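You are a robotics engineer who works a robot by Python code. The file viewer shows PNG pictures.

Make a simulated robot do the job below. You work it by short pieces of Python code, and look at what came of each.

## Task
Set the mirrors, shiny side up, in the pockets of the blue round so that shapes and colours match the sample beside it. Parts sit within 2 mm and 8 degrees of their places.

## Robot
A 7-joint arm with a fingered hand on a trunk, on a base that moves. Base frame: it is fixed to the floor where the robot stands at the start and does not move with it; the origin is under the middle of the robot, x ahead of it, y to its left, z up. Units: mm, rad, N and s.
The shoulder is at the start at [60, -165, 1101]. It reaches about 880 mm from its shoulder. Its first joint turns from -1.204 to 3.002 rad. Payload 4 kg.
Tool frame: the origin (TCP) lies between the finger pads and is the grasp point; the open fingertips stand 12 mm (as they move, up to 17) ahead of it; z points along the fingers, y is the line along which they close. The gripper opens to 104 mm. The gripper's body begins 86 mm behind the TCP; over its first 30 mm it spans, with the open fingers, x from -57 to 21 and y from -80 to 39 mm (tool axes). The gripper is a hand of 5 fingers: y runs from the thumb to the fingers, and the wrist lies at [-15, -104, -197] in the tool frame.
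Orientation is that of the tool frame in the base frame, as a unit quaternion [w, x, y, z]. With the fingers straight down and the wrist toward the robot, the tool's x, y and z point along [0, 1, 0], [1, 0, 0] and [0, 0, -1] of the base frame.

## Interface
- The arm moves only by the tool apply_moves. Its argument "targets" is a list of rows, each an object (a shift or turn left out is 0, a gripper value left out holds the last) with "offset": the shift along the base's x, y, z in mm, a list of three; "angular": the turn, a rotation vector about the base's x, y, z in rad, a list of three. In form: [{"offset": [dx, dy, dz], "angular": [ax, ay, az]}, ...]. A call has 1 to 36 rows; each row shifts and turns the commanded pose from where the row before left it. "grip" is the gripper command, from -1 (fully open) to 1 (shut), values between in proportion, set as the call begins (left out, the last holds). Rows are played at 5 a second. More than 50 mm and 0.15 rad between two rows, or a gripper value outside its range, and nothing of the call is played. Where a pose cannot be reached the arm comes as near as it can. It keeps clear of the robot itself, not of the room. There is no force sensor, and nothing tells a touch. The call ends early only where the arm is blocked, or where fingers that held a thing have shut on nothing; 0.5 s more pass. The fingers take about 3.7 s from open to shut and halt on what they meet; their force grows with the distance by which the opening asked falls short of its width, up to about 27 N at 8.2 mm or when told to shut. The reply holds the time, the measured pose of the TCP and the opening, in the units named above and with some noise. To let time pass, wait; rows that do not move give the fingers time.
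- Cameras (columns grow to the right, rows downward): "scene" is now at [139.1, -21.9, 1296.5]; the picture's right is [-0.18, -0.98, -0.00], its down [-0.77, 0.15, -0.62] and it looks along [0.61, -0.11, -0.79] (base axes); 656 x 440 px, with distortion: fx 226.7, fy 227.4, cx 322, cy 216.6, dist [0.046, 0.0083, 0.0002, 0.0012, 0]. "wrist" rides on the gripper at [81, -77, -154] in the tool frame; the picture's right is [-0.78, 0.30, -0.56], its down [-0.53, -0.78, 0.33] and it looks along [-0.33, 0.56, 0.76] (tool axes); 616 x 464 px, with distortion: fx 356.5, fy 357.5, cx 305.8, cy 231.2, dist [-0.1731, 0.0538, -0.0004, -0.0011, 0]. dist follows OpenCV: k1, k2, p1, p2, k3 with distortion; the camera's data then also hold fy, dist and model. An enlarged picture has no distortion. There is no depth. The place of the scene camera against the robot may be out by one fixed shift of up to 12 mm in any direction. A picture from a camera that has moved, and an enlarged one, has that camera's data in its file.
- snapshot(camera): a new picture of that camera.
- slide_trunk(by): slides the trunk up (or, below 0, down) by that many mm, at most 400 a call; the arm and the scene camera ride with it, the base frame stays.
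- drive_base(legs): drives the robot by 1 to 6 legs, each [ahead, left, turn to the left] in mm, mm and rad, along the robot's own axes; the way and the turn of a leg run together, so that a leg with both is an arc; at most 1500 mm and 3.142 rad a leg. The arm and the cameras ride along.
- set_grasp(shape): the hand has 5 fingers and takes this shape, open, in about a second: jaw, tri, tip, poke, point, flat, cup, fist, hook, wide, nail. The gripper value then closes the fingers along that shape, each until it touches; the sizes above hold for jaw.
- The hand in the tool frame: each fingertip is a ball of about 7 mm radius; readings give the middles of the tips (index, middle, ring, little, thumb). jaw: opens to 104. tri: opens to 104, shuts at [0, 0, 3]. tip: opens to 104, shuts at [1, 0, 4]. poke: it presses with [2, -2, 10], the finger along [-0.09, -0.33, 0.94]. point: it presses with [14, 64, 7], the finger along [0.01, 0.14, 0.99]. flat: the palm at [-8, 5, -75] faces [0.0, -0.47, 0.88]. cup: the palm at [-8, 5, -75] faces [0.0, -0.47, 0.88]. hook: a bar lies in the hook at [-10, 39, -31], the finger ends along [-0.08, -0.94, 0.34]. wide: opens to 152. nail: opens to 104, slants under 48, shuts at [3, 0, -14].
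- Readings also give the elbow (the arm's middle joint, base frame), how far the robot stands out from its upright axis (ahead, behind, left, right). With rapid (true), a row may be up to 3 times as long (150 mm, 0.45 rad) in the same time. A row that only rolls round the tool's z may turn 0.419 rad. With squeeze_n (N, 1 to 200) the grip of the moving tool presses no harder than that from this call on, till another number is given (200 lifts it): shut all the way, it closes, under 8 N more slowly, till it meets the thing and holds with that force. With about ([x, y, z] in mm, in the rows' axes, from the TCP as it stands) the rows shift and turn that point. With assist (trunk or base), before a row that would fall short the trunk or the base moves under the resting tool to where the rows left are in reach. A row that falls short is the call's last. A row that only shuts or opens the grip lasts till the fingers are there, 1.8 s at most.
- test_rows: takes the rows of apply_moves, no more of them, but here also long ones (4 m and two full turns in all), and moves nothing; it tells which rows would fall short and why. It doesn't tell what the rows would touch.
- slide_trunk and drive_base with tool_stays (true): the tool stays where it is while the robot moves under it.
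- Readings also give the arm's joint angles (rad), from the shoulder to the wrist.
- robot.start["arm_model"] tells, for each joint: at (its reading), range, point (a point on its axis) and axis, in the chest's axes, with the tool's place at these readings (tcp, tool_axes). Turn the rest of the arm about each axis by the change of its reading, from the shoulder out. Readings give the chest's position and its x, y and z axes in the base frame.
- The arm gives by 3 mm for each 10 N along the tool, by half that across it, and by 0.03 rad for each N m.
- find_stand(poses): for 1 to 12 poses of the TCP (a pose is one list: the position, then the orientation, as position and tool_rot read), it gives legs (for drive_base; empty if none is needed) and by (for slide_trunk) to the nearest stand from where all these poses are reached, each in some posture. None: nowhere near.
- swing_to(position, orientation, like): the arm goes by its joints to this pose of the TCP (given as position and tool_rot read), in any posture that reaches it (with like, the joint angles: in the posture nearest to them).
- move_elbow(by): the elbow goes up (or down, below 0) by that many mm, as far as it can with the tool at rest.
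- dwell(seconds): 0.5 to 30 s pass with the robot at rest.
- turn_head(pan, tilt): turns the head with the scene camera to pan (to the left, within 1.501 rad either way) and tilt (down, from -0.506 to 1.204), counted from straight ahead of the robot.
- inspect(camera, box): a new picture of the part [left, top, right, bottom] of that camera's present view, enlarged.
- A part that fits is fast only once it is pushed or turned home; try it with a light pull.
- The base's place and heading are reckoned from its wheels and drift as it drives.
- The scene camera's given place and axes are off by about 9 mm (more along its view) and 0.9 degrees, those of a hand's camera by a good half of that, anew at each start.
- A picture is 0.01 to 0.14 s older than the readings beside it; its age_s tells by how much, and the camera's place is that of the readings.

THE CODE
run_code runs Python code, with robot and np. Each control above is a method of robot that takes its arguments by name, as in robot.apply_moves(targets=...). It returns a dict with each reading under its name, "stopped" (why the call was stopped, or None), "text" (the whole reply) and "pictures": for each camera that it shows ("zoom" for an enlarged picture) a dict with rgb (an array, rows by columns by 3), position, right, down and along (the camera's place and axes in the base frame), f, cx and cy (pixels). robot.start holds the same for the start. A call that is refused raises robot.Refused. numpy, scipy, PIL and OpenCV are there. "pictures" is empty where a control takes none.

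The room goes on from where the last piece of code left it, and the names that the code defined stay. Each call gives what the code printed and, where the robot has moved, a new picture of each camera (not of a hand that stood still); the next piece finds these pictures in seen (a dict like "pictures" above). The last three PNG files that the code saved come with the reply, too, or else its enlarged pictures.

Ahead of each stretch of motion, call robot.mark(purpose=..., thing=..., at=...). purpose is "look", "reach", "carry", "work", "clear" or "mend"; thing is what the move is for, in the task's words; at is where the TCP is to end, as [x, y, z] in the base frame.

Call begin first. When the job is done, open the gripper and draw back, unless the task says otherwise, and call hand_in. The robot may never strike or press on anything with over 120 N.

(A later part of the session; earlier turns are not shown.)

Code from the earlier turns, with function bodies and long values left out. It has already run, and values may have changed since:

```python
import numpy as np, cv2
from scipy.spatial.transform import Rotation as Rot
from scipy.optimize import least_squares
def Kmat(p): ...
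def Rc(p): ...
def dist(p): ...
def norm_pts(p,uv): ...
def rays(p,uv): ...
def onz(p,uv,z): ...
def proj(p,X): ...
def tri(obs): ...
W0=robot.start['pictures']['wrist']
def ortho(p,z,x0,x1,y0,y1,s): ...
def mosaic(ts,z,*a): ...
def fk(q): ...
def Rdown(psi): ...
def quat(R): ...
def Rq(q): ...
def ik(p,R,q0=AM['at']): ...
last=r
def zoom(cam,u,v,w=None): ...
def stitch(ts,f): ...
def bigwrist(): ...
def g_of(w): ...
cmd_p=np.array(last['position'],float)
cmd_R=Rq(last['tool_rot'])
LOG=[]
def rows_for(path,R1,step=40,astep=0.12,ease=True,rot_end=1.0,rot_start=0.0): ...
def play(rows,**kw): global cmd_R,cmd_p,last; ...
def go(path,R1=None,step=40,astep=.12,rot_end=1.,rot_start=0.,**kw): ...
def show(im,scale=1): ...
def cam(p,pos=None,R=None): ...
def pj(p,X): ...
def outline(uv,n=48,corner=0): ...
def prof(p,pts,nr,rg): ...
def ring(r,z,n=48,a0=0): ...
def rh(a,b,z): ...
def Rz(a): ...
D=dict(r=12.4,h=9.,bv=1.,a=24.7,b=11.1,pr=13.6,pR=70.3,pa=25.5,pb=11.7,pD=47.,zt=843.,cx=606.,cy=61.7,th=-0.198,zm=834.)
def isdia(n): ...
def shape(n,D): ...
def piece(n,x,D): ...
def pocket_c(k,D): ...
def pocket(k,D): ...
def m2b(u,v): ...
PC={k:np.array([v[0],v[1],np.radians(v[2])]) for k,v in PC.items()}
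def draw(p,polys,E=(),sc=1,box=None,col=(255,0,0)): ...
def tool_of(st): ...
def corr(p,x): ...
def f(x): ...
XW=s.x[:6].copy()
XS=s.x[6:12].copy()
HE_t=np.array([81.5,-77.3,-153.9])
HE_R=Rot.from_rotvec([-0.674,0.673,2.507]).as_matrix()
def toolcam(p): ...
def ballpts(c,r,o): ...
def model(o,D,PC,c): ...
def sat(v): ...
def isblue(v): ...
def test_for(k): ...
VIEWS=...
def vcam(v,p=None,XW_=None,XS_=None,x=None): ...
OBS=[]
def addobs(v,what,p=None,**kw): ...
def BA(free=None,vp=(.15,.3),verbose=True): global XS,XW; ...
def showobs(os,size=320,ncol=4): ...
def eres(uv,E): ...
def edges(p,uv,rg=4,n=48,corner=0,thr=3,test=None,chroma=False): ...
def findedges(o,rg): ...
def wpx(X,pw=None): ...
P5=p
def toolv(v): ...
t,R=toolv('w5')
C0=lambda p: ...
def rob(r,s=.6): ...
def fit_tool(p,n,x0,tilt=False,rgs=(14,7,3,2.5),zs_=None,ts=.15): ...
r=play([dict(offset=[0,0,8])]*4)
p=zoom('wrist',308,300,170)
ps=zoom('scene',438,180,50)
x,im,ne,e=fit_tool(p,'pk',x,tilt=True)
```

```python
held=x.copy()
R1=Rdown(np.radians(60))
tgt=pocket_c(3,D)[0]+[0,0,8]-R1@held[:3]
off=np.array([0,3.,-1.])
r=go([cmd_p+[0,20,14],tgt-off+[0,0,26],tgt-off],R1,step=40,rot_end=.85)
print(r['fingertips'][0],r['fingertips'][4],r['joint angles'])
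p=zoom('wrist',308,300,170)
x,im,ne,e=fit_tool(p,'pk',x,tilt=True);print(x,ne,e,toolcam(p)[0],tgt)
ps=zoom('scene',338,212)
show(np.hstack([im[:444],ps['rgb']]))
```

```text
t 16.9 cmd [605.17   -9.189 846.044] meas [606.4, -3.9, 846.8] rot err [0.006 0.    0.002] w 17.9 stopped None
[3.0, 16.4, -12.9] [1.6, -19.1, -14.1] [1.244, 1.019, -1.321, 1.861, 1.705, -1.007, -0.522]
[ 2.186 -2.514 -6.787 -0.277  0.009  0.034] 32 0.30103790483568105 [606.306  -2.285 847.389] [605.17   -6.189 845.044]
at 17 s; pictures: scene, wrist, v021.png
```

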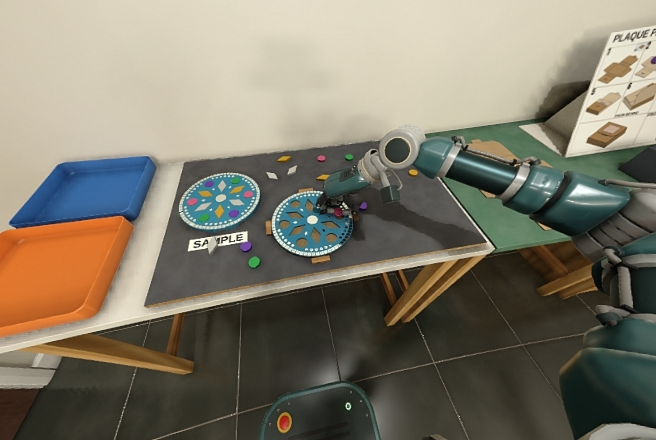

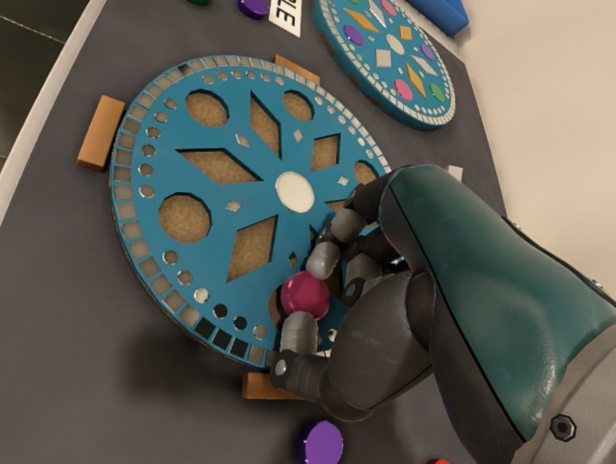

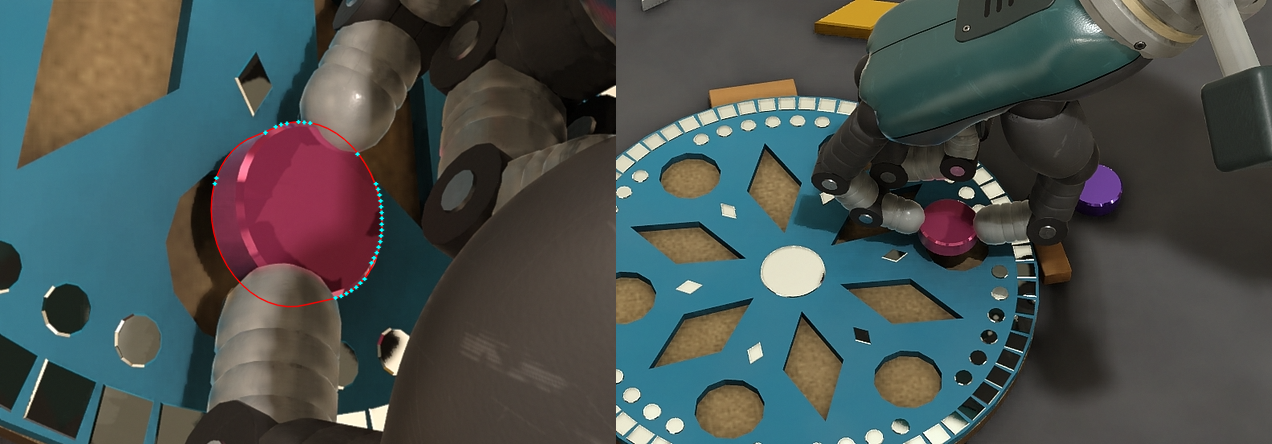

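```python
def roundpics():
    return [zoom('wrist',u,v,230) for u,v in [(200,130),(330,140),(190,270)]]
D.update(dR=86.4,dr=3.5,dh=.6,cr=13.6,sR=43.6,sa=5.5,sb=3.2)
DOTS=[i for i in range(48) if i%8 not in(3,4)]
_pocket=pocket
def pocket(k,D):
    if k<12: return _pocket(k,D)
    c=np.array([D['cx'],D['cy'],D['zt']]);h=D['dh']
    if k==12: return np.vstack([ring(D['cr'],0),ring(D['cr']-.5,h)])+c
    if k<100:
        a=D['th']-(2*(k-20)+1)*np.pi/6;return (np.vstack([rh(D['sa'],D['sb'],0),rh(D['sa']*.82,D['sb']*.82,h)])+[D['sR'],0,0])@Rz(a).T+c
    a=D['th']-(k-100+.5)*np.pi/24;return (np.vstack([ring(D['dr'],0,24),ring(D['dr']-.5,h,24)])+[D['dR'],0,0])@Rz(a).T+c
RP=roundpics()+[p];B6=stitch(RP,1000.);S6=ps;P6=p
VIEWS['w6']=dict(p=B6,kind='w',x=np.zeros(6));VIEWS['s6']=dict(p=S6,kind='s',x=np.zeros(6))
n0=len(OBS)
for k in [4,5,6,7,8,9,10]: addobs('w6',k)
for k in [0,4,5,6,7,8,10,11]: addobs('s6',k)
addobs('w6','pu2',zoom('wrist',322,420,130))
for it,rg in enumerate([9,3]):
    for o in OBS[n0:]: findedges(o,rg)
    BA(verbose=False,vp=(.4,.6))
print(XW,{k:round(float(v),2) for k,v in D.items()},VIEWS['w6']['x'],VIEWS['s6']['x'])
FEAT=list(range(13))+list(range(20,26))+[100+i for i in DOTS]
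c=vcam('w6');show(draw(c,[pj(c,pocket(k,D)) for k in FEAT]))
```

```text
[ 4.12   0.637  1.853  1.941 -2.295 -0.063] {'r': 12.46, 'h': 7.7, 'bv': 0.97, 'a': 25.12, 'b': 11.37, 'pr': 13.62, 'pR': 70.56, 'pa': 26.54, 'pb': 12.23, 'pD': 47.38, 'zt': 843.41, 'cx': 615.46, 'cy': 61.83, 'th': -0.19, 'zm': 833.98, 'ri': 7.12, 'rt': 7.77, 'fx': 0.11, 'fy': -1.22, 'fz': 0.06, 'dR': 86.4, 'dr': 3.5, 'dh': 0.6, 'cr': 13.6, 'sR': 43.6, 'sa': 5.5, 'sb': 3.2} [-0.175  0.18   0.099  0.184  0.343  0.902] [-0.056 -0.058  0.047 -0.002  0.002 -0.141]
at 17 s; pictures: v022.png
```

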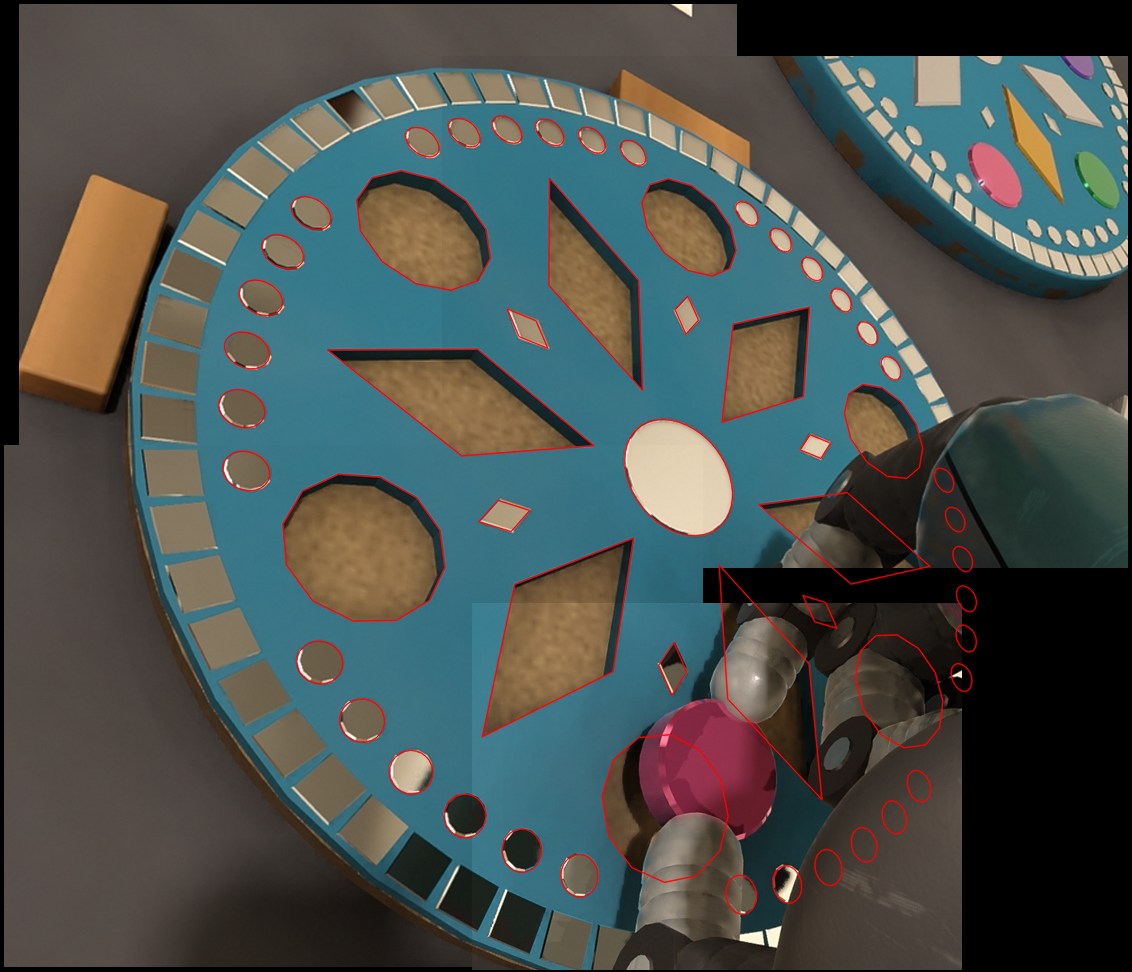

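```python
FILLED={}
def colfun(n):
    k=n[:2] if n[0]=='p' else n[0]
    if k in('pk','pu'): return lambda v:(np.minimum(v[:,0],v[:,2])-v[:,1])/(v.max(-1)+8)>.07
    if k=='g': return lambda v:(v[:,1]-np.maximum(v[:,0],v[:,2]))/(v.max(-1)+8)>.15
    if k=='G': return lambda v:(np.minimum(v[:,0],v[:,1])-v[:,2])/(v[:,1]+8)>.48
def ptest(n):
    f=colfun(n);return None if f is None else (lambda a,b:f(a)&~f(b))
HANDPOLY=norm_pts(W0,[(616,290),(430,160),(375,165),(335,205),(300,255),(278,280),(262,380),(300,420),(380,425),(440,380),(520,463),(615,463)])[:,:2].astype('f4')
def vis(c,uv,kind):
    h,w=c['rgb'].shape[:2];m=uv.mean(0)
    return -40<m[0]<w+40 and -40<m[1]<h+40
def nothand(c,E):
    n=(E[0]-[c['cx'],c['cy']])/c['f'];k=np.array([cv2.pointPolygonTest(HANDPOLY,(float(a),float(b)),False)<0 for a,b in n],bool);return E[0][k],E[1][k]
def locate(p,kind='w',rgs=(9,4,2.5),freeD=(),x0=None):
    X=XW if kind=='w' else XS;x=np.r_[np.zeros(6) if x0 is None else x0,[D[k] for k in freeD]]
    for rg in rgs:
        c=corr(p,X+x[:6]);L=[]
        for k in FEAT:
            if k in FILLED: continue
            P=pocket(k,D);uv=pj(c,P)
            if not vis(c,uv,kind): continue
            E=edges(c,uv,rg,40 if k<13 else 12,.1 if (k<12 and k%2==0) or 20<=k<30 else 0,thr=3,test=(lambda a,b:isblue(b)) if k<12 else (lambda a,b:isblue(b)&~isblue(a)))
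            if kind=='w': E=nothand(c,E)
            if len(E[0])>=4: L.append((k,P,E))
        def f(x,raw=False):
            c=corr(p,X+x[:6]);d=dict(D);d.update(zip(freeD,x[6:]))
            r=np.concatenate([eres(pj(c,pocket(k,d) if freeD else P),E) for k,P,E in L])
            return r if raw else np.r_[rob(r,max(.4,rg/6)),x[:3]/1.,x[3:6]/1.5]
        x=least_squares(f,x,max_nfev=30).x;D.update(zip(freeD,x[6:]))
    r=f(x,True);print(' locate',kind,x[:6].round(2),len(r),np.median(abs(r)).round(2))
    return corr(p,X+x[:6])
cw=locate(B6,freeD=('dR','dr','dh','cr','sR','sa','sb'),rgs=(4,3,2));print({k:round(float(D[k]),2) for k in('dR','dr','dh','cr','sR','sa','sb')})
cs=locate(S6,'s')
def tool_from(c):
    c0=C0(c);R=Rc(c)@Rc(c0).T;return c['position']-R@c0['position'],R
def Mw(n,x): return (shape(n,D)-[0,0,D['h']/2])@Rz(x[3]).T@Rot.from_rotvec([x[4],x[5],0]).as_matrix().T+x[:3]+[0,0,D['h']/2]
def fit_world(cs,n,x0,tilt=True,rgs=(8,4,2.5,2.5),zs_=30,ts=.05):
    x=np.array(x0,float);xi=x.copy()
    for rg in rgs:
        Es=[edges(c,pj(c,Mw(n,x)),rg,96,.08 if isdia(n) else 0,thr=1.5,test=ptest(n),chroma=n[0]!='S') for c in cs]
        tw=ts if tilt else .001
        x=least_squares(lambda x:np.r_[rob(np.concatenate([eres(pj(c,Mw(n,x)),E) for c,E in zip(cs,Es)]),max(.5,rg/5)),(x-xi)/[30,30,zs_,3,tw,tw]],x,x_scale=[1,1,1,.05,.05,.05]).x
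    print(' fit',n,x,[(len(E[0]),np.median(abs(eres(pj(c,Mw(n,x)),E))).round(2)) for c,E in zip(cs,Es)])
    return x,Es
def same(p,c): return cam(p,c['position'],Rc(c))
def t2w(h,t,R):
    a=R@[np.cos(h[3]),np.sin(h[3]),0];w=R@[h[4],h[5],0];return np.r_[t+R@h[:3],np.arctan2(a[1],a[0]),w[:2]]
def w2t(x,t,R):
    a=R.T@[np.cos(x[3]),np.sin(x[3]),0];w=R.T@[x[4],x[5],0];return np.r_[R.T@(x[:3]-t),np.arctan2(a[1],a[0]),w[:2]]
t,R=tool_from(cw)
x0=t2w(held,t,R);print(x0)
xa,_=fit_world([same(P6,cw)],'pk',x0);xb,Es=fit_world([same(P6,cw),cs],'pk',x0)
print('rel pocket',xa[:3]-pocket_c(3,D)[0],xb[:3]-pocket_c(3,D)[0],w2t(xb,t,R))
# pocket depth from the obtuse corner of pocket 4
top=onz(cw,[612,671],D['zt'])[0]
for dz in(3,3.5,4):print(dz,pj(cw,top-[0,0,dz]))
show(draw(cw,[pj(cw,pocket(4,D)-[0,0,3.5])],sc=2,box=(470,530,650,750)))
```

```text
locate w [-0.16  0.21  0.1   0.31  0.28  0.88] 651 0.16
{'dR': 86.26, 'dr': 3.54, 'dh': 0.53, 'cr': 13.62, 'sR': 43.32, 'sa': 5.61, 'sb': 3.56}
 locate s [-0.25 -0.22 -0.19 -0.31  0.38 -0.38] 671 0.12
[603.313  -3.463 853.719   2.67   -0.001   0.02 ]
 fit pk [603.542  -3.919 853.18    2.657  -0.003   0.033] [(60, np.float64(0.21))]
 fit pk [604.483  -3.558 851.753   2.519  -0.006   0.002] [(64, np.float64(0.25)), (76, np.float64(0.17))]
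rel pocket [1.102 3.599 9.772] [2.043 3.96  8.345] [ 0.959 -1.904 -4.581  0.1    0.006 -0.001]
3 [[604.41  675.324]]
3.5 [[603.163 676.035]]
4 [[601.921 676.743]]
at 17 s; pictures: v023.png
```

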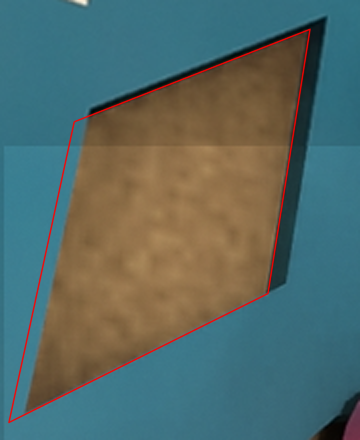

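```python
k=70/D['pR']
for n in('dR','dr','cr','sR','sa','sb'):D[n]*=k
D['pR']=70.
FREE=[n for n in D if n not in('pR','dR','dr','dh','cr','sR','sa','sb')]
for it in range(2):
    BA(free=FREE,verbose=False,vp=(.4,.6))
    for o in OBS: findedges(o,2.5)
print(XW,XS,{k:round(float(v),2) for k,v in D.items()})
for v in VIEWS: print(v,VIEWS[v]['x'])
cw=locate(B6,freeD=('dR','dr','dh','cr','sR','sa','sb'),rgs=(4,3,2));cs=locate(S6,'s');t,R=tool_from(cw)
P6b=zoom('wrist',305,297,100)
xb,Es=fit_world([same(P6b,cw),cs],'pk',t2w(held,t,R))
D0=dict(D)
def f(x):
    D.update(r=x[6],h=x[7]);a=eres(pj(same(P6b,cw),Mw('pk',x)),Es[0]);b=eres(pj(cs,Mw('pk',x)),Es[1])+x[8]
    return np.r_[rob(a*.6),rob(b),x[3]-xb[3],x[4:6]/.05]
s=least_squares(f,np.r_[xb,D['r'],D['h'],0]);print(s.x);print('rel',s.x[:3]-pocket_c(3,D)[0],'tool',w2t(s.x,t,R))
print('tool pose',t,Rot.from_matrix(R@cmd_R.T).as_rotvec())
for q in(P6,P6b):
    xa,_=fit_world([same(q,cw)],'pk',s.x[:6]);print(xa[:3]-pocket_c(3,D)[0])
a=draw(same(P6b,cw),[pj(same(P6b,cw),Mw('pk',s.x))],[Es[0]]);b=draw(cs,[pj(cs,Mw('pk',s.x)),pj(cs,pocket(3,D))],[Es[1]],4,(275,170,391,286))
show(np.hstack([a,b]))
```

```text
[ 2.809  0.218  1.538  0.79  -2.224 -0.379] [-4.287 -2.916  7.354  6.738  2.984 -9.465] {'r': 12.38, 'h': 7.62, 'bv': 0.94, 'a': 24.95, 'b': 11.28, 'pr': 13.52, 'pR': 70.0, 'pa': 26.33, 'pb': 12.13, 'pD': 47.01, 'zt': 844.06, 'cx': 613.6, 'cy': 60.97, 'th': -0.19, 'zm': 834.67, 'ri': 7.34, 'rt': 7.77, 'fx': 1.73, 'fy': -1.74, 'fz': -0.04, 'dR': 85.57, 'dr': 3.51, 'dh': 0.53, 'cr': 13.51, 'sR': 42.98, 'sa': 5.57, 'sb': 3.53}
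s1 [ 0.05  -0.006 -0.062  0.057 -0.037  0.087]
w0 [-0.293 -0.029  0.414 -0.756 -0.287  0.144]
w1 [-0.076 -0.381 -0.08   0.254 -0.613 -1.471]
s2 [-0.058  0.042  0.002  0.026  0.013  0.028]
w2 [ 0.536  0.309 -0.071 -0.426  0.275  0.542]
w3 [ 0.017 -0.091 -0.429  0.25   0.46   0.027]
s4 [ 0.029  0.059 -0.048 -0.071  0.048  0.015]
w5 [-0.15  -0.455 -0.002  0.334 -0.386 -0.351]
s5 [ 0.028 -0.027  0.007  0.034  0.037 -0.025]
w6 [-0.006  0.649  0.181  0.349  0.534  1.109]
s6 [-0.057 -0.073  0.114 -0.028 -0.052 -0.128]
 locate w [0.   0.79 0.24 1.   0.39 1.38] 652 0.16
 locate s [-0.08 -0.29 -0.01 -0.45  0.01 -0.18] 672 0.12
 fit pk [602.773  -3.911 852.246   2.615  -0.001   0.008] [(54, np.float64(0.39)), (78, np.float64(0.2))]
[602.748  -3.917 852.334   2.62   -0.001   0.003  12.389   7.516  -0.087]
rel [2.098 3.909 8.275] tool [ 2.716 -2.865 -5.347 -0.     0.002  0.003]
tool pose [606.531  -2.766 846.993] [ 0.004 -0.     0.002]
 fit pk [601.906  -4.219 853.585   2.623  -0.003   0.026] [(60, np.float64(0.21))]
[1.256 3.606 9.527]
 fit pk [601.94   -4.218 853.57    2.624  -0.003   0.027] [(55, np.float64(0.3))]
[1.29  3.607 9.511]
Traceback (most recent call last):
  File "code30", line 23, in <module>
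    show(np.hstack([a,b]))
         ~~~~~~~~~^^^^^^^
ValueError: all the input array dimensions except for the concatenation axis must match exactly, but along dimension 0, the array at index 0 has size 462 and the array at index 1 has size 464
at 17 s; pictures: 173_zoom.png
```

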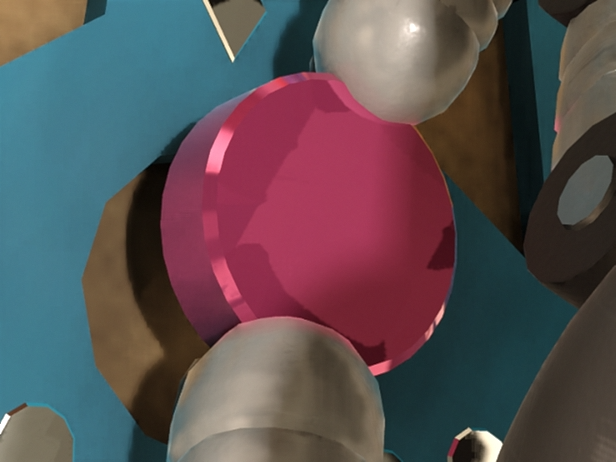

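```python
D.update(r=12.41,h=7.52)
held=w2t(s.x[:6],t,R)
def hs(ims):
    h=min(i.shape[0] for i in ims);return np.hstack([i[:h] for i in ims])
def spx(X):
    sp=robot.snapshot(camera='scene')['pictures']['scene'];return proj(corr(sp,XS),X)[0]
TR=[]
def wrap(a,per=np.pi): return (a+per/2)%per-per/2
def measure(n,k,stereo=True,x0=None,zs_=None,ts=.03,rgs=(8,4,2.5,2.5),upd=True):
    global held,cw,cs,pw,tt,TRr
    pw=zoom('wrist',308,298,170);cw=locate(stitch(roundpics()+[pw],1000.));tt,TRr=tool_from(cw);cams=[same(pw,cw)]
    pc,pa=pocket_c(k,D)
    if stereo:
        u=spx(.6*pc+.4*np.array([D['cx'],D['cy'],D['zt']]));cs=locate(zoom('scene',*u),'s',rgs=(5,2.5));cams.append(cs)
    x,Es=fit_world(cams,n,t2w(held,tt,TRr) if x0 is None else x0,zs_=zs_ or (3 if stereo else .03),ts=ts,rgs=rgs)
    if upd: held=w2t(x,tt,TRr)
    rel=np.r_[x[:3]-pc,wrap(x[3]-pa) if isdia(n) else 0]
    e=np.r_[tt-cmd_p,1000*Rot.from_matrix(TRr@cmd_R.T).as_rotvec()];TR.append((len(LOG)-1,tt,TRr))
    print('REL',rel,'tilt',x[4:6],'in tool',w2t(x,tt,TRr),'true-cmd',e.round(2))
    c=cams[0];ims=[draw(c,[pj(c,Mw(n,x)),pj(c,pocket(k,D))],[Es[0]],box=(60,0,560,444))]
    if stereo:
        u=pj(cs,pc)[0];ims.append(draw(cs,[pj(cs,Mw(n,x))],[Es[1]],3,(u[0]-74,u[1]-84,u[0]+74,u[1]+64)))
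    show(hs(ims));return rel
r=go([cmd_p+[-2.1,-3.9,-5.8]],step=5)
rel=measure('pk',3)
```

```text
t 17.6 cmd [603.07  -13.089 840.244] meas [603.3, -9.9, 840.7] rot err [ 0.005 -0.003 -0.   ] w 17.9 stopped None
 locate w [-0.4  -0.41 -0.29 -0.53 -0.65 -0.8 ] 650 0.15
 locate s [-0.14 -0.31 -0.05 -0.44 -0.02 -0.34] 835 0.14
 fit pk [599.879  -9.804 845.953   2.626   0.005   0.   ] [(62, np.float64(0.31)), (71, np.float64(0.13))]
REL [-0.772 -1.979  1.895  0.   ] tilt [0.005 0.   ] in tool [ 2.741 -2.884 -5.384 -0.007 -0.004  0.003] true-cmd [ 0.63  4.44  0.34  4.42 -2.12  1.23]
at 18 s; pictures: scene, wrist, v024.png
```

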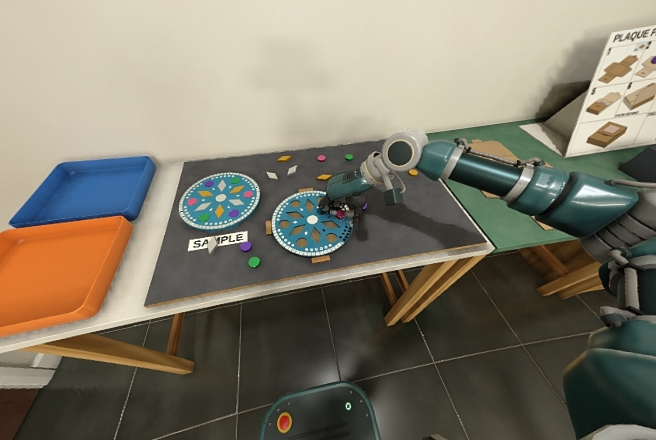

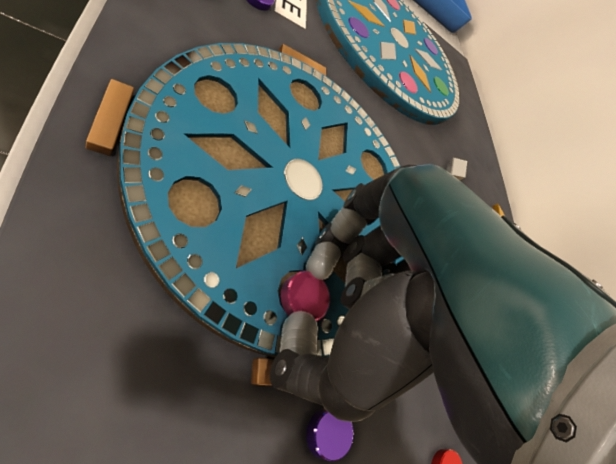

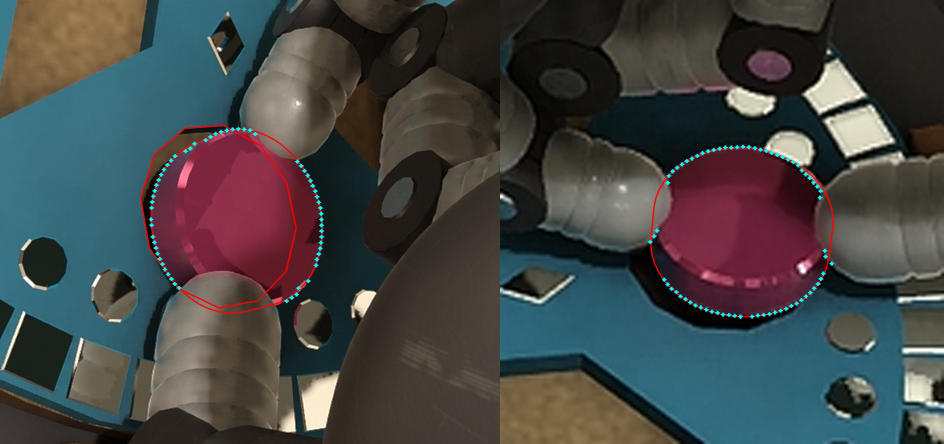

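```python
def fkw(r):
    t,R,pts=fk(r['joint angles']);C=np.array(r['chest axes']).T;return np.array(r['chest position'])+C@t,C@R
prev=None
for cp,cR,r in LOG:
    q=np.array(r['joint angles']);t,R=fkw(r)
    print(r['time_s'],'meas-cmd',(r['position']-cp).round(1),'fk-cmd',(t-cp).round(1),(1000*Rot.from_matrix(R@cR.T).as_rotvec()).round(0),'chest',r['chest position'],r['chest axes'][2][:2],r['robot x, y, heading'],'dq',None if prev is None else ((q-prev)*1000).round())
    prev=q
```

```text
6.2 meas-cmd [ 0.4  1.6 -1.5] fk-cmd [0.5 5.5 0.5] [-1.  2.  2.] chest [141.9, 212.8, 1102.3] [0.0006, -0.0042] [140.9, 216.2, -0.21] dq None
8.4 meas-cmd [-1.2  1.7 -1.4] fk-cmd [-2.5  5.3  1.4] [-0.  4.  2.] chest [142.1, 212.7, 1102.3] [0.0007, -0.0043] [140.9, 216.1, -0.21] dq [-103.  -50.  -56.  -67.  -10.  139.  -72.]
9.5 meas-cmd [ 1.   1.4 -0.9] fk-cmd [-0.9  5.3  1.9] [-2.  3.  2.] chest [142.0, 212.8, 1102.3] [0.0007, -0.0043] [140.9, 216.2, -0.21] dq [  81.    8.   90.   13.    3. -159.   59.]
10.9 meas-cmd [ 1.2  2.7 -0.1] fk-cmd [0.7 7.  1.7] [-1. -4.  2.] chest [143.6, 213.2, 1101.4] [0.0012, -0.0045] [140.9, 216.1, -0.21] dq [  14. -225. -103. -402.  138.  -17. -399.]
11.9 meas-cmd [ 1.6  3.2 -0.5] fk-cmd [0.6 7.1 2.2] [-1. -2. -1.] chest [143.6, 213.3, 1101.4] [0.0013, -0.0044] [140.9, 216.1, -0.21] dq [-26.  -2.  -3.  -2.   4.  26. -12.]
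13.4 meas-cmd [1.5 3.2 0. ] fk-cmd [1.  7.1 3.2] [-1. -4. -1.] chest [143.5, 213.4, 1101.4] [0.0012, -0.0043] [140.9, 216.1, -0.21] dq [0. 0. 2. 0. 0. 0. 0.]
14.7 meas-cmd [ 1.4  2.  -1.1] fk-cmd [1.  5.3 2. ] [-4. -5. -1.] chest [143.6, 213.3, 1101.4] [0.0012, -0.0044] [140.9, 216.2, -0.21] dq [ 47.  11.  28.  13. -21. -66.  38.]
16.9 meas-cmd [1.2 5.3 0.8] fk-cmd [3.4 9.2 1.4] [ 2. -1.  2.] chest [145.3, 213.8, 1100.7] [0.0018, -0.0036] [140.9, 216.1, -0.21] dq [   1. -257.  -63.  494. -231.   61.  307.]
17.6 meas-cmd [0.2 3.2 0.5] fk-cmd [2.2 7.2 0.1] [ 2. -1.  2.] chest [145.1, 213.9, 1100.2] [0.0016, -0.0036] [140.9, 216.1, -0.21] dq [ 14.  19. -39.   0.  16.  26. -24.]
at 18 s; pictures: none, as the robot has not moved
```

```python
def fine(d,yaw=0.,n=2,about=None,**kw):
    d=np.array(d,float);return play([dict(offset=(d/n).tolist(),angular=[0,0,yaw/n])]*n,**kw)
r=fine([.6,1.4,-.9]);print(r['joint angles'],r['chest position'])
rel=measure('pk',3)
```

```text
t 18.2 cmd [603.67  -11.689 839.344] meas [603.4, -9.4, 840.2] rot err [ 0.006 -0.002 -0.   ] w 17.9 stopped None
[1.257, 1.038, -1.36, 1.861, 1.721, -0.981, -0.546] [145.2, 214.1, 1100.3]
 locate w [-0.5  -0.35 -0.31 -0.22 -0.66 -0.8 ] 648 0.16
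 locate s [-0.08 -0.24 -0.07 -0.34  0.05 -0.3 ] 828 0.15
 fit pk [599.996  -9.223 845.453   2.619   0.006  -0.001] [(61, np.float64(0.33)), (72, np.float64(0.15))]
REL [-0.655 -1.398  1.394  0.   ] tilt [ 0.006 -0.001] in tool [ 2.746 -2.884 -5.376  0.    -0.006  0.002] true-cmd [ 0.15  3.62  0.74  4.97 -1.62  1.64]
at 18 s; pictures: scene, wrist, v025.png
```

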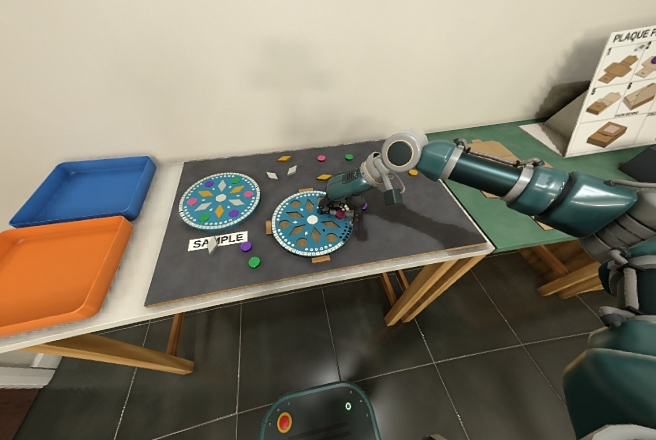

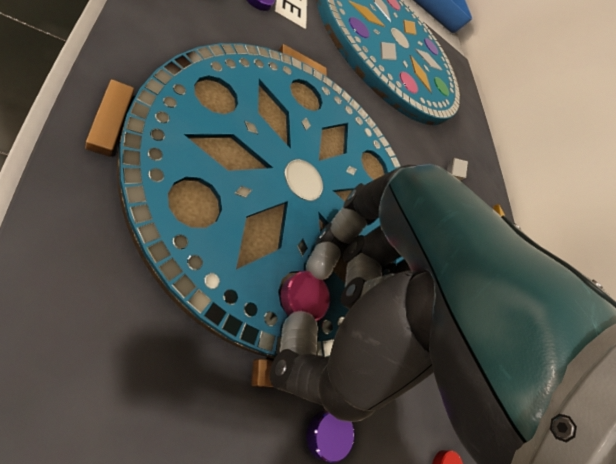

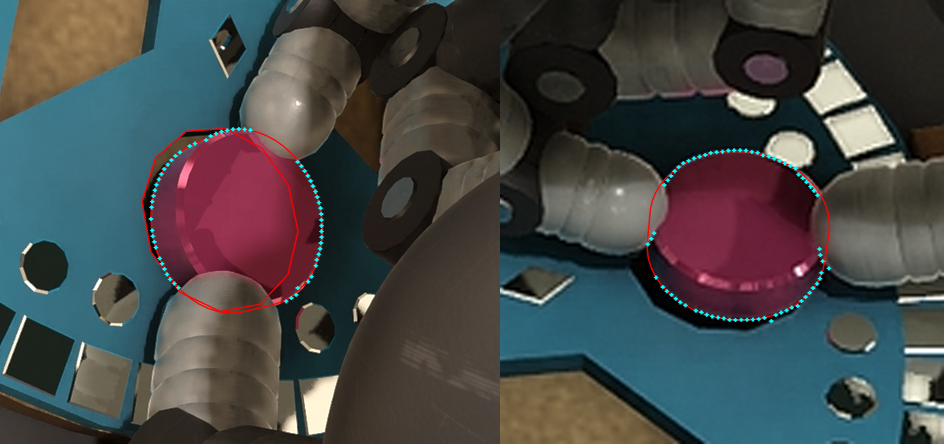

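```python
r=fine([.65,1.4,-1.1]);print(r['joint angles'],r['chest position'])
rel=measure('pk',3)
```

```text
t 19.5 cmd [604.32  -10.289 838.244] meas [605.1, -8.0, 837.9] rot err [ 0.006 -0.002 -0.   ] w 18.1 stopped None
[1.255, 1.033, -1.361, 1.861, 1.714, -0.976, -0.541] [145.2, 214.1, 1100.3]
 locate w [-0.84  0.21 -0.89  0.84  0.51 -0.11] 643 0.17
 locate s [-0.11 -0.28 -0.13 -0.49  0.03 -0.35] 827 0.15
 fit pk [600.005  -7.299 844.221   2.656   0.011  -0.037] [(58, np.float64(0.45)), (73, np.float64(0.34))]
REL [-0.645  0.526  0.163  0.   ] tilt [ 0.011 -0.037] in tool [ 3.099 -3.218 -5.653 -0.037 -0.028 -0.026] true-cmd [-0.01  4.26  0.34  5.1  -1.93  1.47]
at 20 s; pictures: scene, wrist, v026.png
```

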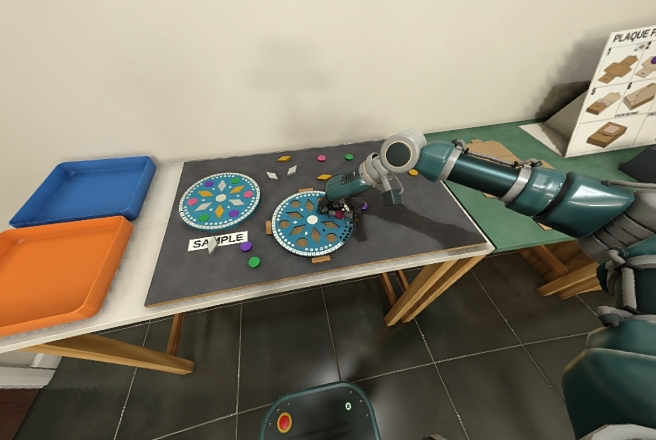

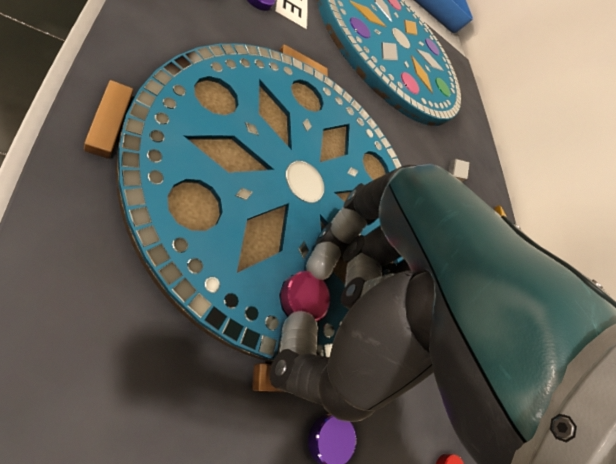

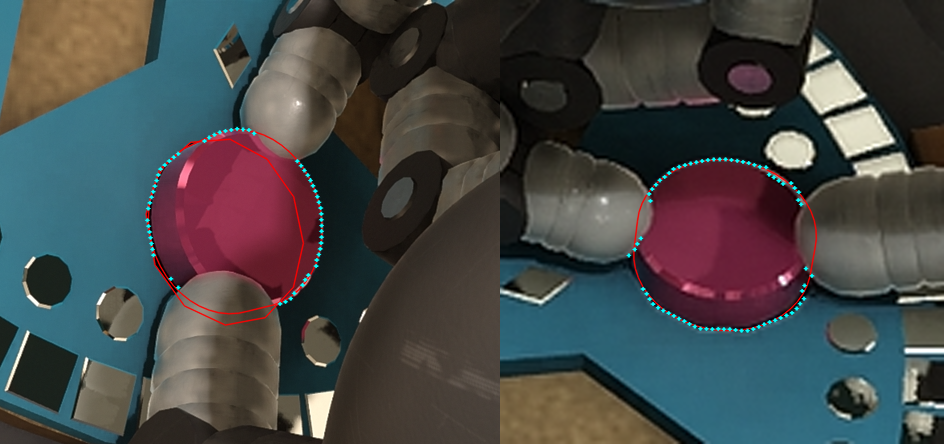

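```python
held=np.array([2.746,-2.884,-5.376,0,-.005,.002])
def where(n,k):
    global cw,pw,tt,TRr
    pw=zoom('wrist',308,298,170);cw=locate(stitch(roundpics()+[pw],1000.));tt,TRr=tool_from(cw);x=t2w(held,tt,TRr);pc,pa=pocket_c(k,D)
    rel=np.r_[x[:3]-pc,wrap(x[3]-pa) if isdia(n) else 0];TR.append((len(LOG)-1,tt,TRr))
    print('REL',rel,'true-cmd',np.r_[tt-cmd_p,1000*Rot.from_matrix(TRr@cmd_R.T).as_rotvec()].round(2),last['fingertips'][0],last['fingertips'][4])
    c=same(pw,cw);show(draw(c,[pj(c,Mw(n,x))],box=(60,0,560,444),col=(255,255,0)));return rel
print(tt+TRr@held[:3]-pocket_c(3,D)[0])
r=fine([0,-1.1,-.1]);print(r['joint angles'])
rel=where('pk',3)
```

```text
[-0.172  0.641 -0.113]
t 20.1 cmd [604.32  -11.389 838.144] meas [605.1, -8.1, 837.7] rot err [ 0.005 -0.003  0.002] w 18.2 stopped None
[1.253, 1.033, -1.36, 1.859, 1.716, -0.976, -0.545]
 locate w [-0.76  0.14 -0.96  0.7   0.28 -0.21] 641 0.17
REL [-0.186  0.581 -0.331  0.   ] true-cmd [-0.03  5.31  0.22  5.6  -2.39  1.83] [3.0, 16.4, -12.9] [1.6, -19.1, -14.1]
at 20 s; pictures: scene, wrist, v027.png
```

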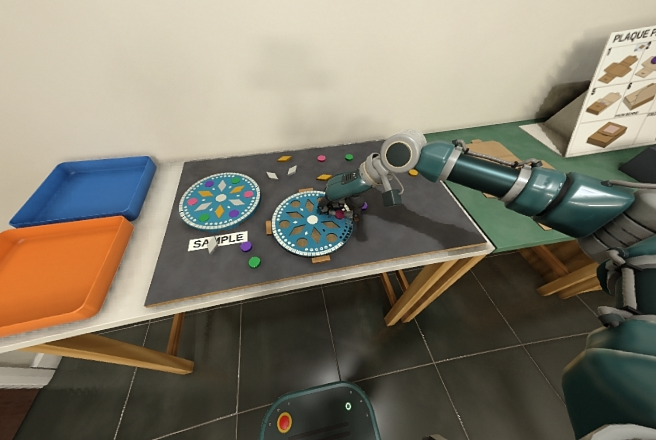

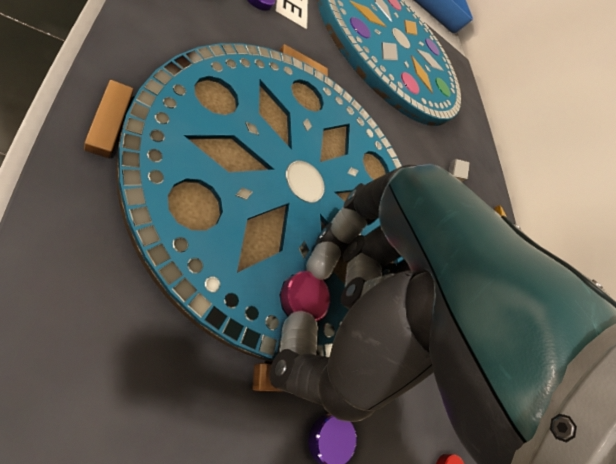

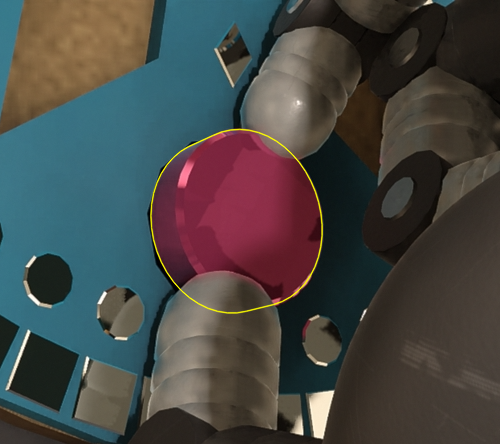

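```python
r=fine([0,-.5,-.7])
rel=where('pk',3)
robot.mark(purpose="clear",thing="pink round mirror",at=[*map(float,cmd_p)])
r=play([{}],grip=g_of(35));print(r['fingertips'][0],r['fingertips'][4])
rel=where('pk',3)
```

```text
t 20.5 cmd [604.32  -11.889 837.444] meas [605.1, -8.2, 837.7] rot err [ 0.005 -0.003  0.002] w 18.2 stopped None
 locate w [-0.83  0.18 -0.98  0.79  0.5  -0.16] 642 0.17
REL [-0.247  0.465 -0.364  0.   ] true-cmd [-0.09  5.69  0.89  5.69 -2.43  1.87] [3.0, 16.4, -12.9] [1.6, -19.1, -14.1]
t 22.1 cmd [604.32  -11.889 837.444] meas [605.2, -9.3, 837.9] rot err [ 0.006 -0.002 -0.   ] w 39.7 stopped None
[2.0, 24.3, -14.5] [1.0, -28.0, -14.7]
 locate w [-1.   -2.06  0.41  1.2   0.24 -0.6 ] 644 0.16
REL [-0.454 -0.679 -1.053  0.   ] true-cmd [-0.3   4.54  0.2   4.88 -1.69  1.01] [2.0, 24.3, -14.5] [1.0, -28.0, -14.7]
at 22 s; pictures: scene, wrist, v028.png, v029.png
```

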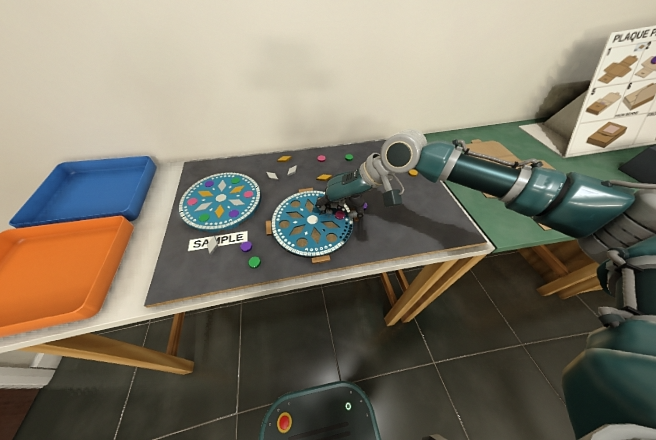

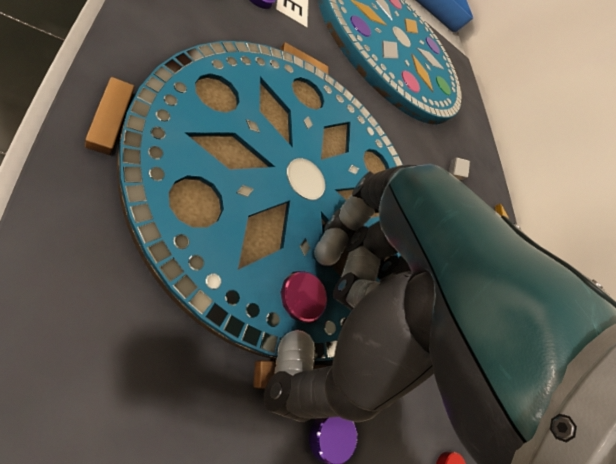

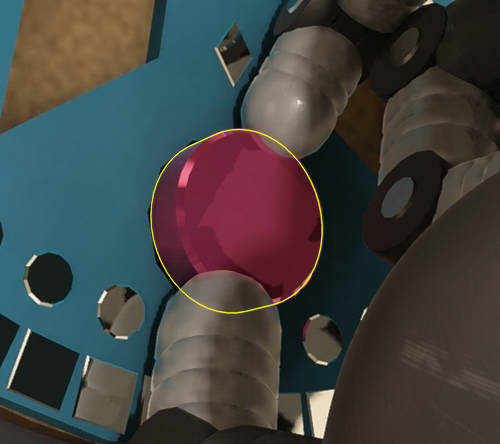

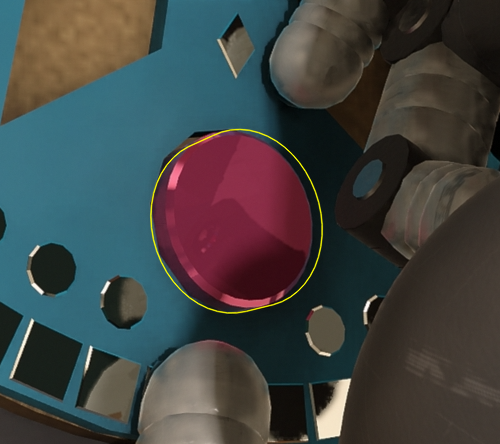

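```python
PD=3.3
def rings(n,x):
    M=Mw(n,x);m=len(M)//3;return M[:m],M[m:2*m],M[2*m:]
def seated(n,k,scene=True,relocate=True):
    global cw,tt,TRr,pw
    pc,pa=pocket_c(k,D);x=np.r_[pc-[0,0,PD],pa,0,0];FILLED[k]=n
    if relocate:
        pw=zoom('wrist',308,298,170);cw=locate(stitch(roundpics()+[pw],1000.));tt,TRr=tool_from(cw);TR.append((len(LOG)-1,tt,TRr))
    u=wpx(pc,pw)[0];c=same(zoom('wrist',*u,130 if isdia(n) else 100),cw)
    def dots(c,sc=1,box=None):
        T=pj(c,rings(n,x)[2]);return draw(c,[],[(outline(T,16)[0],)],sc,box)
    ims=[dots(c,1,(70,0,546,444))]
    if scene:
        u=spx(.6*pc+.4*np.array([D['cx'],D['cy'],D['zt']]));c2=locate(zoom('scene',*u),'s',rgs=(5,2.5));u=pj(c2,pc)[0]
        ims.append(dots(c2,3,(u[0]-74,u[1]-79,u[0]+74,u[1]+69)))
    show(hs(ims));return c
c=seated('pk',3,relocate=False)
```

```text
locate s [-0.15 -0.24 -0.02 -0.37  0.22 -0.14] 803 0.15
at 22 s; pictures: v030.png
```

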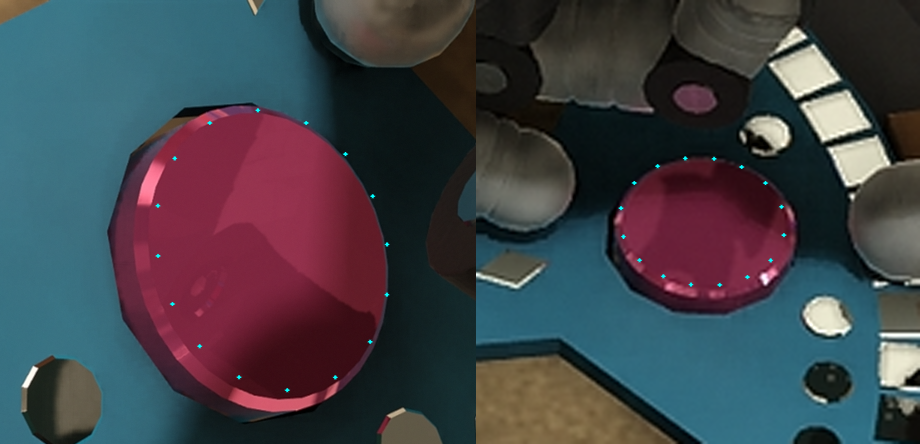

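```python
GC=np.array([2.6,-2.2,-3.8]);BIAS=np.array([0,4.5,.3]);CH=np.pi/2-np.arctan2(D['b'],D['a'])
def yaw_of(R): return np.arctan2(R[1,1],R[0,1])
def near(a,ref): return ref+wrap(a-ref)
NAMES={'S':'silver diamond mirror','G':'gold diamond mirror','g':'green round mirror','pk':'pink round mirror','pu':'purple round mirror'}
def nm_(n): return NAMES[n[:2] if n[0]=='p' else n[0]]
def reach(n,psi,h=14):
    R1=Rdown(psi);g=np.r_[PC[n][:2],D['zm']]-R1@GC
    robot.mark(purpose="reach",thing=nm_(n),at=[*map(float,g.round(1))])
    e=g-BIAS+[0,0,h];zt=872
    return go([np.r_[cmd_p[:2],zt],np.r_[e[:2],zt],e],R1,step=38,rot_start=.08,rot_end=.88,grip=g_of(31 if isdia(n) else 35))
print(PC['S1'],np.degrees(CH))
play([dict(offset=[0,0,5])])
r=reach('S1',near(PC['S1'][2]+CH,1))
pw=zoom('wrist',300,298,190);show(pw)
```

```text
[633.515 298.68   -0.236] 65.66752700426174
t 22.8 cmd [604.32  -11.889 842.444] meas [604.5, -8.8, 842.2] rot err [ 0.005 -0.003 -0.   ] w 33.5 stopped None
t 25.6 cmd [636.918 294.322 844.57 ] meas [636.6, 296.7, 841.5] rot err [0.001 0.004 0.005] w 31.1 stopped None
at 26 s; pictures: scene, wrist, v031.png
```

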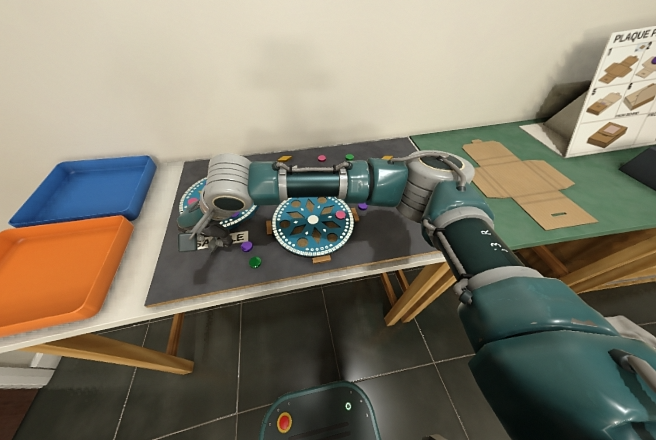

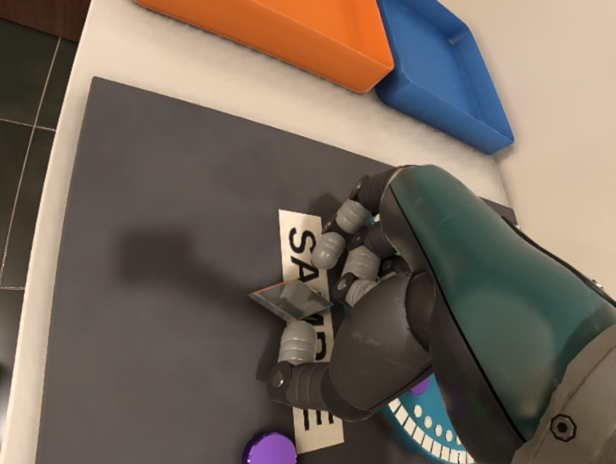

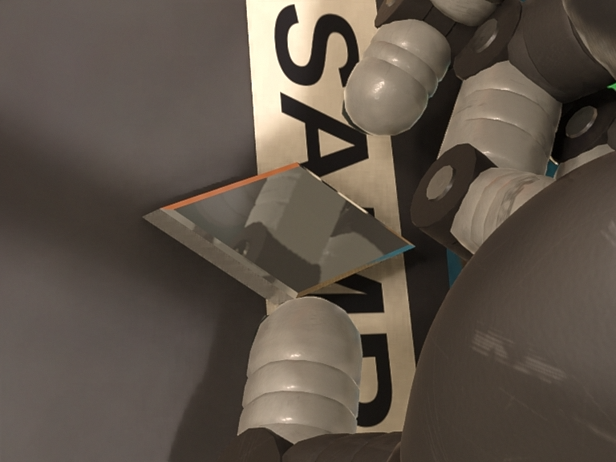

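```python
from scipy.optimize import minimize
def segs(n,x,o):
    B,M,T=rings(n,x);m=len(B);ctr=M.mean(0);L=[]
    for i in range(m):
        j=(i+1)%m;ns=np.cross(B[j]-B[i],M[i]-B[i]);nb=np.cross(M[j]-M[i],T[i]-M[i]);v=o-M[i];v/=np.linalg.norm(v)
        L.append((2*m+i,2*m+j))
        if nb@v/np.linalg.norm(nb)>.05: L.append((m+i,m+j))
        if ns@v/np.linalg.norm(ns)>.04: L.append((i,j))
    return np.array(L)
def segpts(c,n,x,L,k):
    uv=pj(c,Mw(n,x));a=uv[L[:,0]];d=uv[L[:,1]]-a;f=np.linspace(.06,.94,k) if k>1 else np.array([.5])
    nr=np.c_[d[:,1],-d[:,0]]/np.linalg.norm(d,axis=1)[:,None]
    return (a[:,None]+d[:,None]*f[None,:,None]).reshape(-1,2),np.repeat(nr,k,0)
def grads(c,s):
    im=np.sqrt(c['rgb'].astype('f4')+5)*20;b=cv2.GaussianBlur(im,(0,0),s)
    return cv2.Sobel(b,-1,1,0,ksize=1)*.5*s,cv2.Sobel(b,-1,0,1,ksize=1)*.5*s
def bil(im,p):
    h,w=im.shape[:2];x=np.clip(p[:,0],0,w-1.001);y=np.clip(p[:,1],0,h-1.001);i=y.astype(int);j=x.astype(int);a=(y-i)[:,None];b=(x-j)[:,None]
    return im[i,j]*(1-a)*(1-b)+im[i+1,j]*a*(1-b)+im[i,j+1]*(1-a)*b+im[i+1,j+1]*a*b
def fit_edges(cs,n,x0,sig,starts=25):
    x0=np.array(x0,float);sig=np.array(sig,float);Ls=[segs(n,x0,c['position']) for c in cs];k=24 if isdia(n) else 2;fr=sig>0
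    def X(u): x=x0.copy();x[fr]+=u*sig[fr];return x
    def cost(u,G):
        x=X(u);s=0
        for c,L,(gx,gy) in zip(cs,Ls,G):
            p,nr=segpts(c,n,x,L,k);g=np.linalg.norm(bil(gx,p)*nr[:,:1]+bil(gy,p)*nr[:,1:],axis=1);s+=np.mean(np.log1p(g/5))
        return -s+.004*(u@u)
    sc=[c['f']/np.linalg.norm(c['position']-x0[:3])/6.5 for c in cs]
    G1=[grads(c,max(1,2.5*s)) for c,s in zip(cs,sc)];G2=[grads(c,max(.7,s)) for c,s in zip(cs,sc)];rs=np.random.RandomState(0);m=fr.sum()
    def nmin(u,G,st): return minimize(cost,u,args=(G,),method='Nelder-Mead',options=dict(initial_simplex=np.vstack([u,u+st*np.eye(m)]),xatol=3e-3,fatol=1e-5,maxfev=700))
    res=[]
    for i in range(starts):
        u=rs.randn(m)*(i>0)*.8
        if i%3: u=nmin(u,G1,.4).x
        res.append(nmin(u,G2,.2))
    b=min(res,key=lambda r:r.fun)
    for i in range(8):
        r=nmin(b.x+rs.randn(m)*.2,G2,.2)
        if r.fun<b.fun:b=r
    print(' fit score',round(-b.fun,3),'u',b.x.round(2));return X(b.x)
def dots(c,n,x,sc=1,box=None):
    p,_=segpts(c,n,x,segs(n,x,c['position']),4 if isdia(n) else 1);return draw(c,[],[(p if isdia(n) else p[::2],)],sc,box)
def look_piece(n,zsig=.7,w=190):
    global pw,tt,TRr,held
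    pw=zoom('wrist',303,298,w);c=corr(pw,XW);tt,TRr=tool_from(c)
    x=fit_edges([c],n,np.r_[PC[n][:2],D['zm'],PC[n][2],0,0],[1.5,1.5,zsig,.04*isdia(n),0,0])
    held=w2t(x,tt,TRr);d=x[:3]-(tt+TRr@GC)
    a=wrap(x[3]-yaw_of(TRr));dy=(a-np.sign(a)*CH) if isdia(n) else 0.
    print('piece',x[:4],'vs map',x[:2]-PC[n][:2],'in tool',held[:4],'move',d,'dyaw',round(dy,4),'true-cmd',tt-cmd_p);show(dots(c,n,x));PC[n]=x[[0,1,3]]
    return d,dy
d,dy=look_piece('S1')
```

```text
fit score 1.523 u [-0.13 -1.12  2.37 -1.48]
piece [633.318 296.997 836.329  -0.295] vs map [-0.197 -1.682] in tool [ 3.492 -2.949  5.613  2.778] move [-1.203 -0.053 -9.408] dyaw -0.0611 true-cmd [ 0.99   2.875 -2.648]
at 26 s; pictures: v032.png
```

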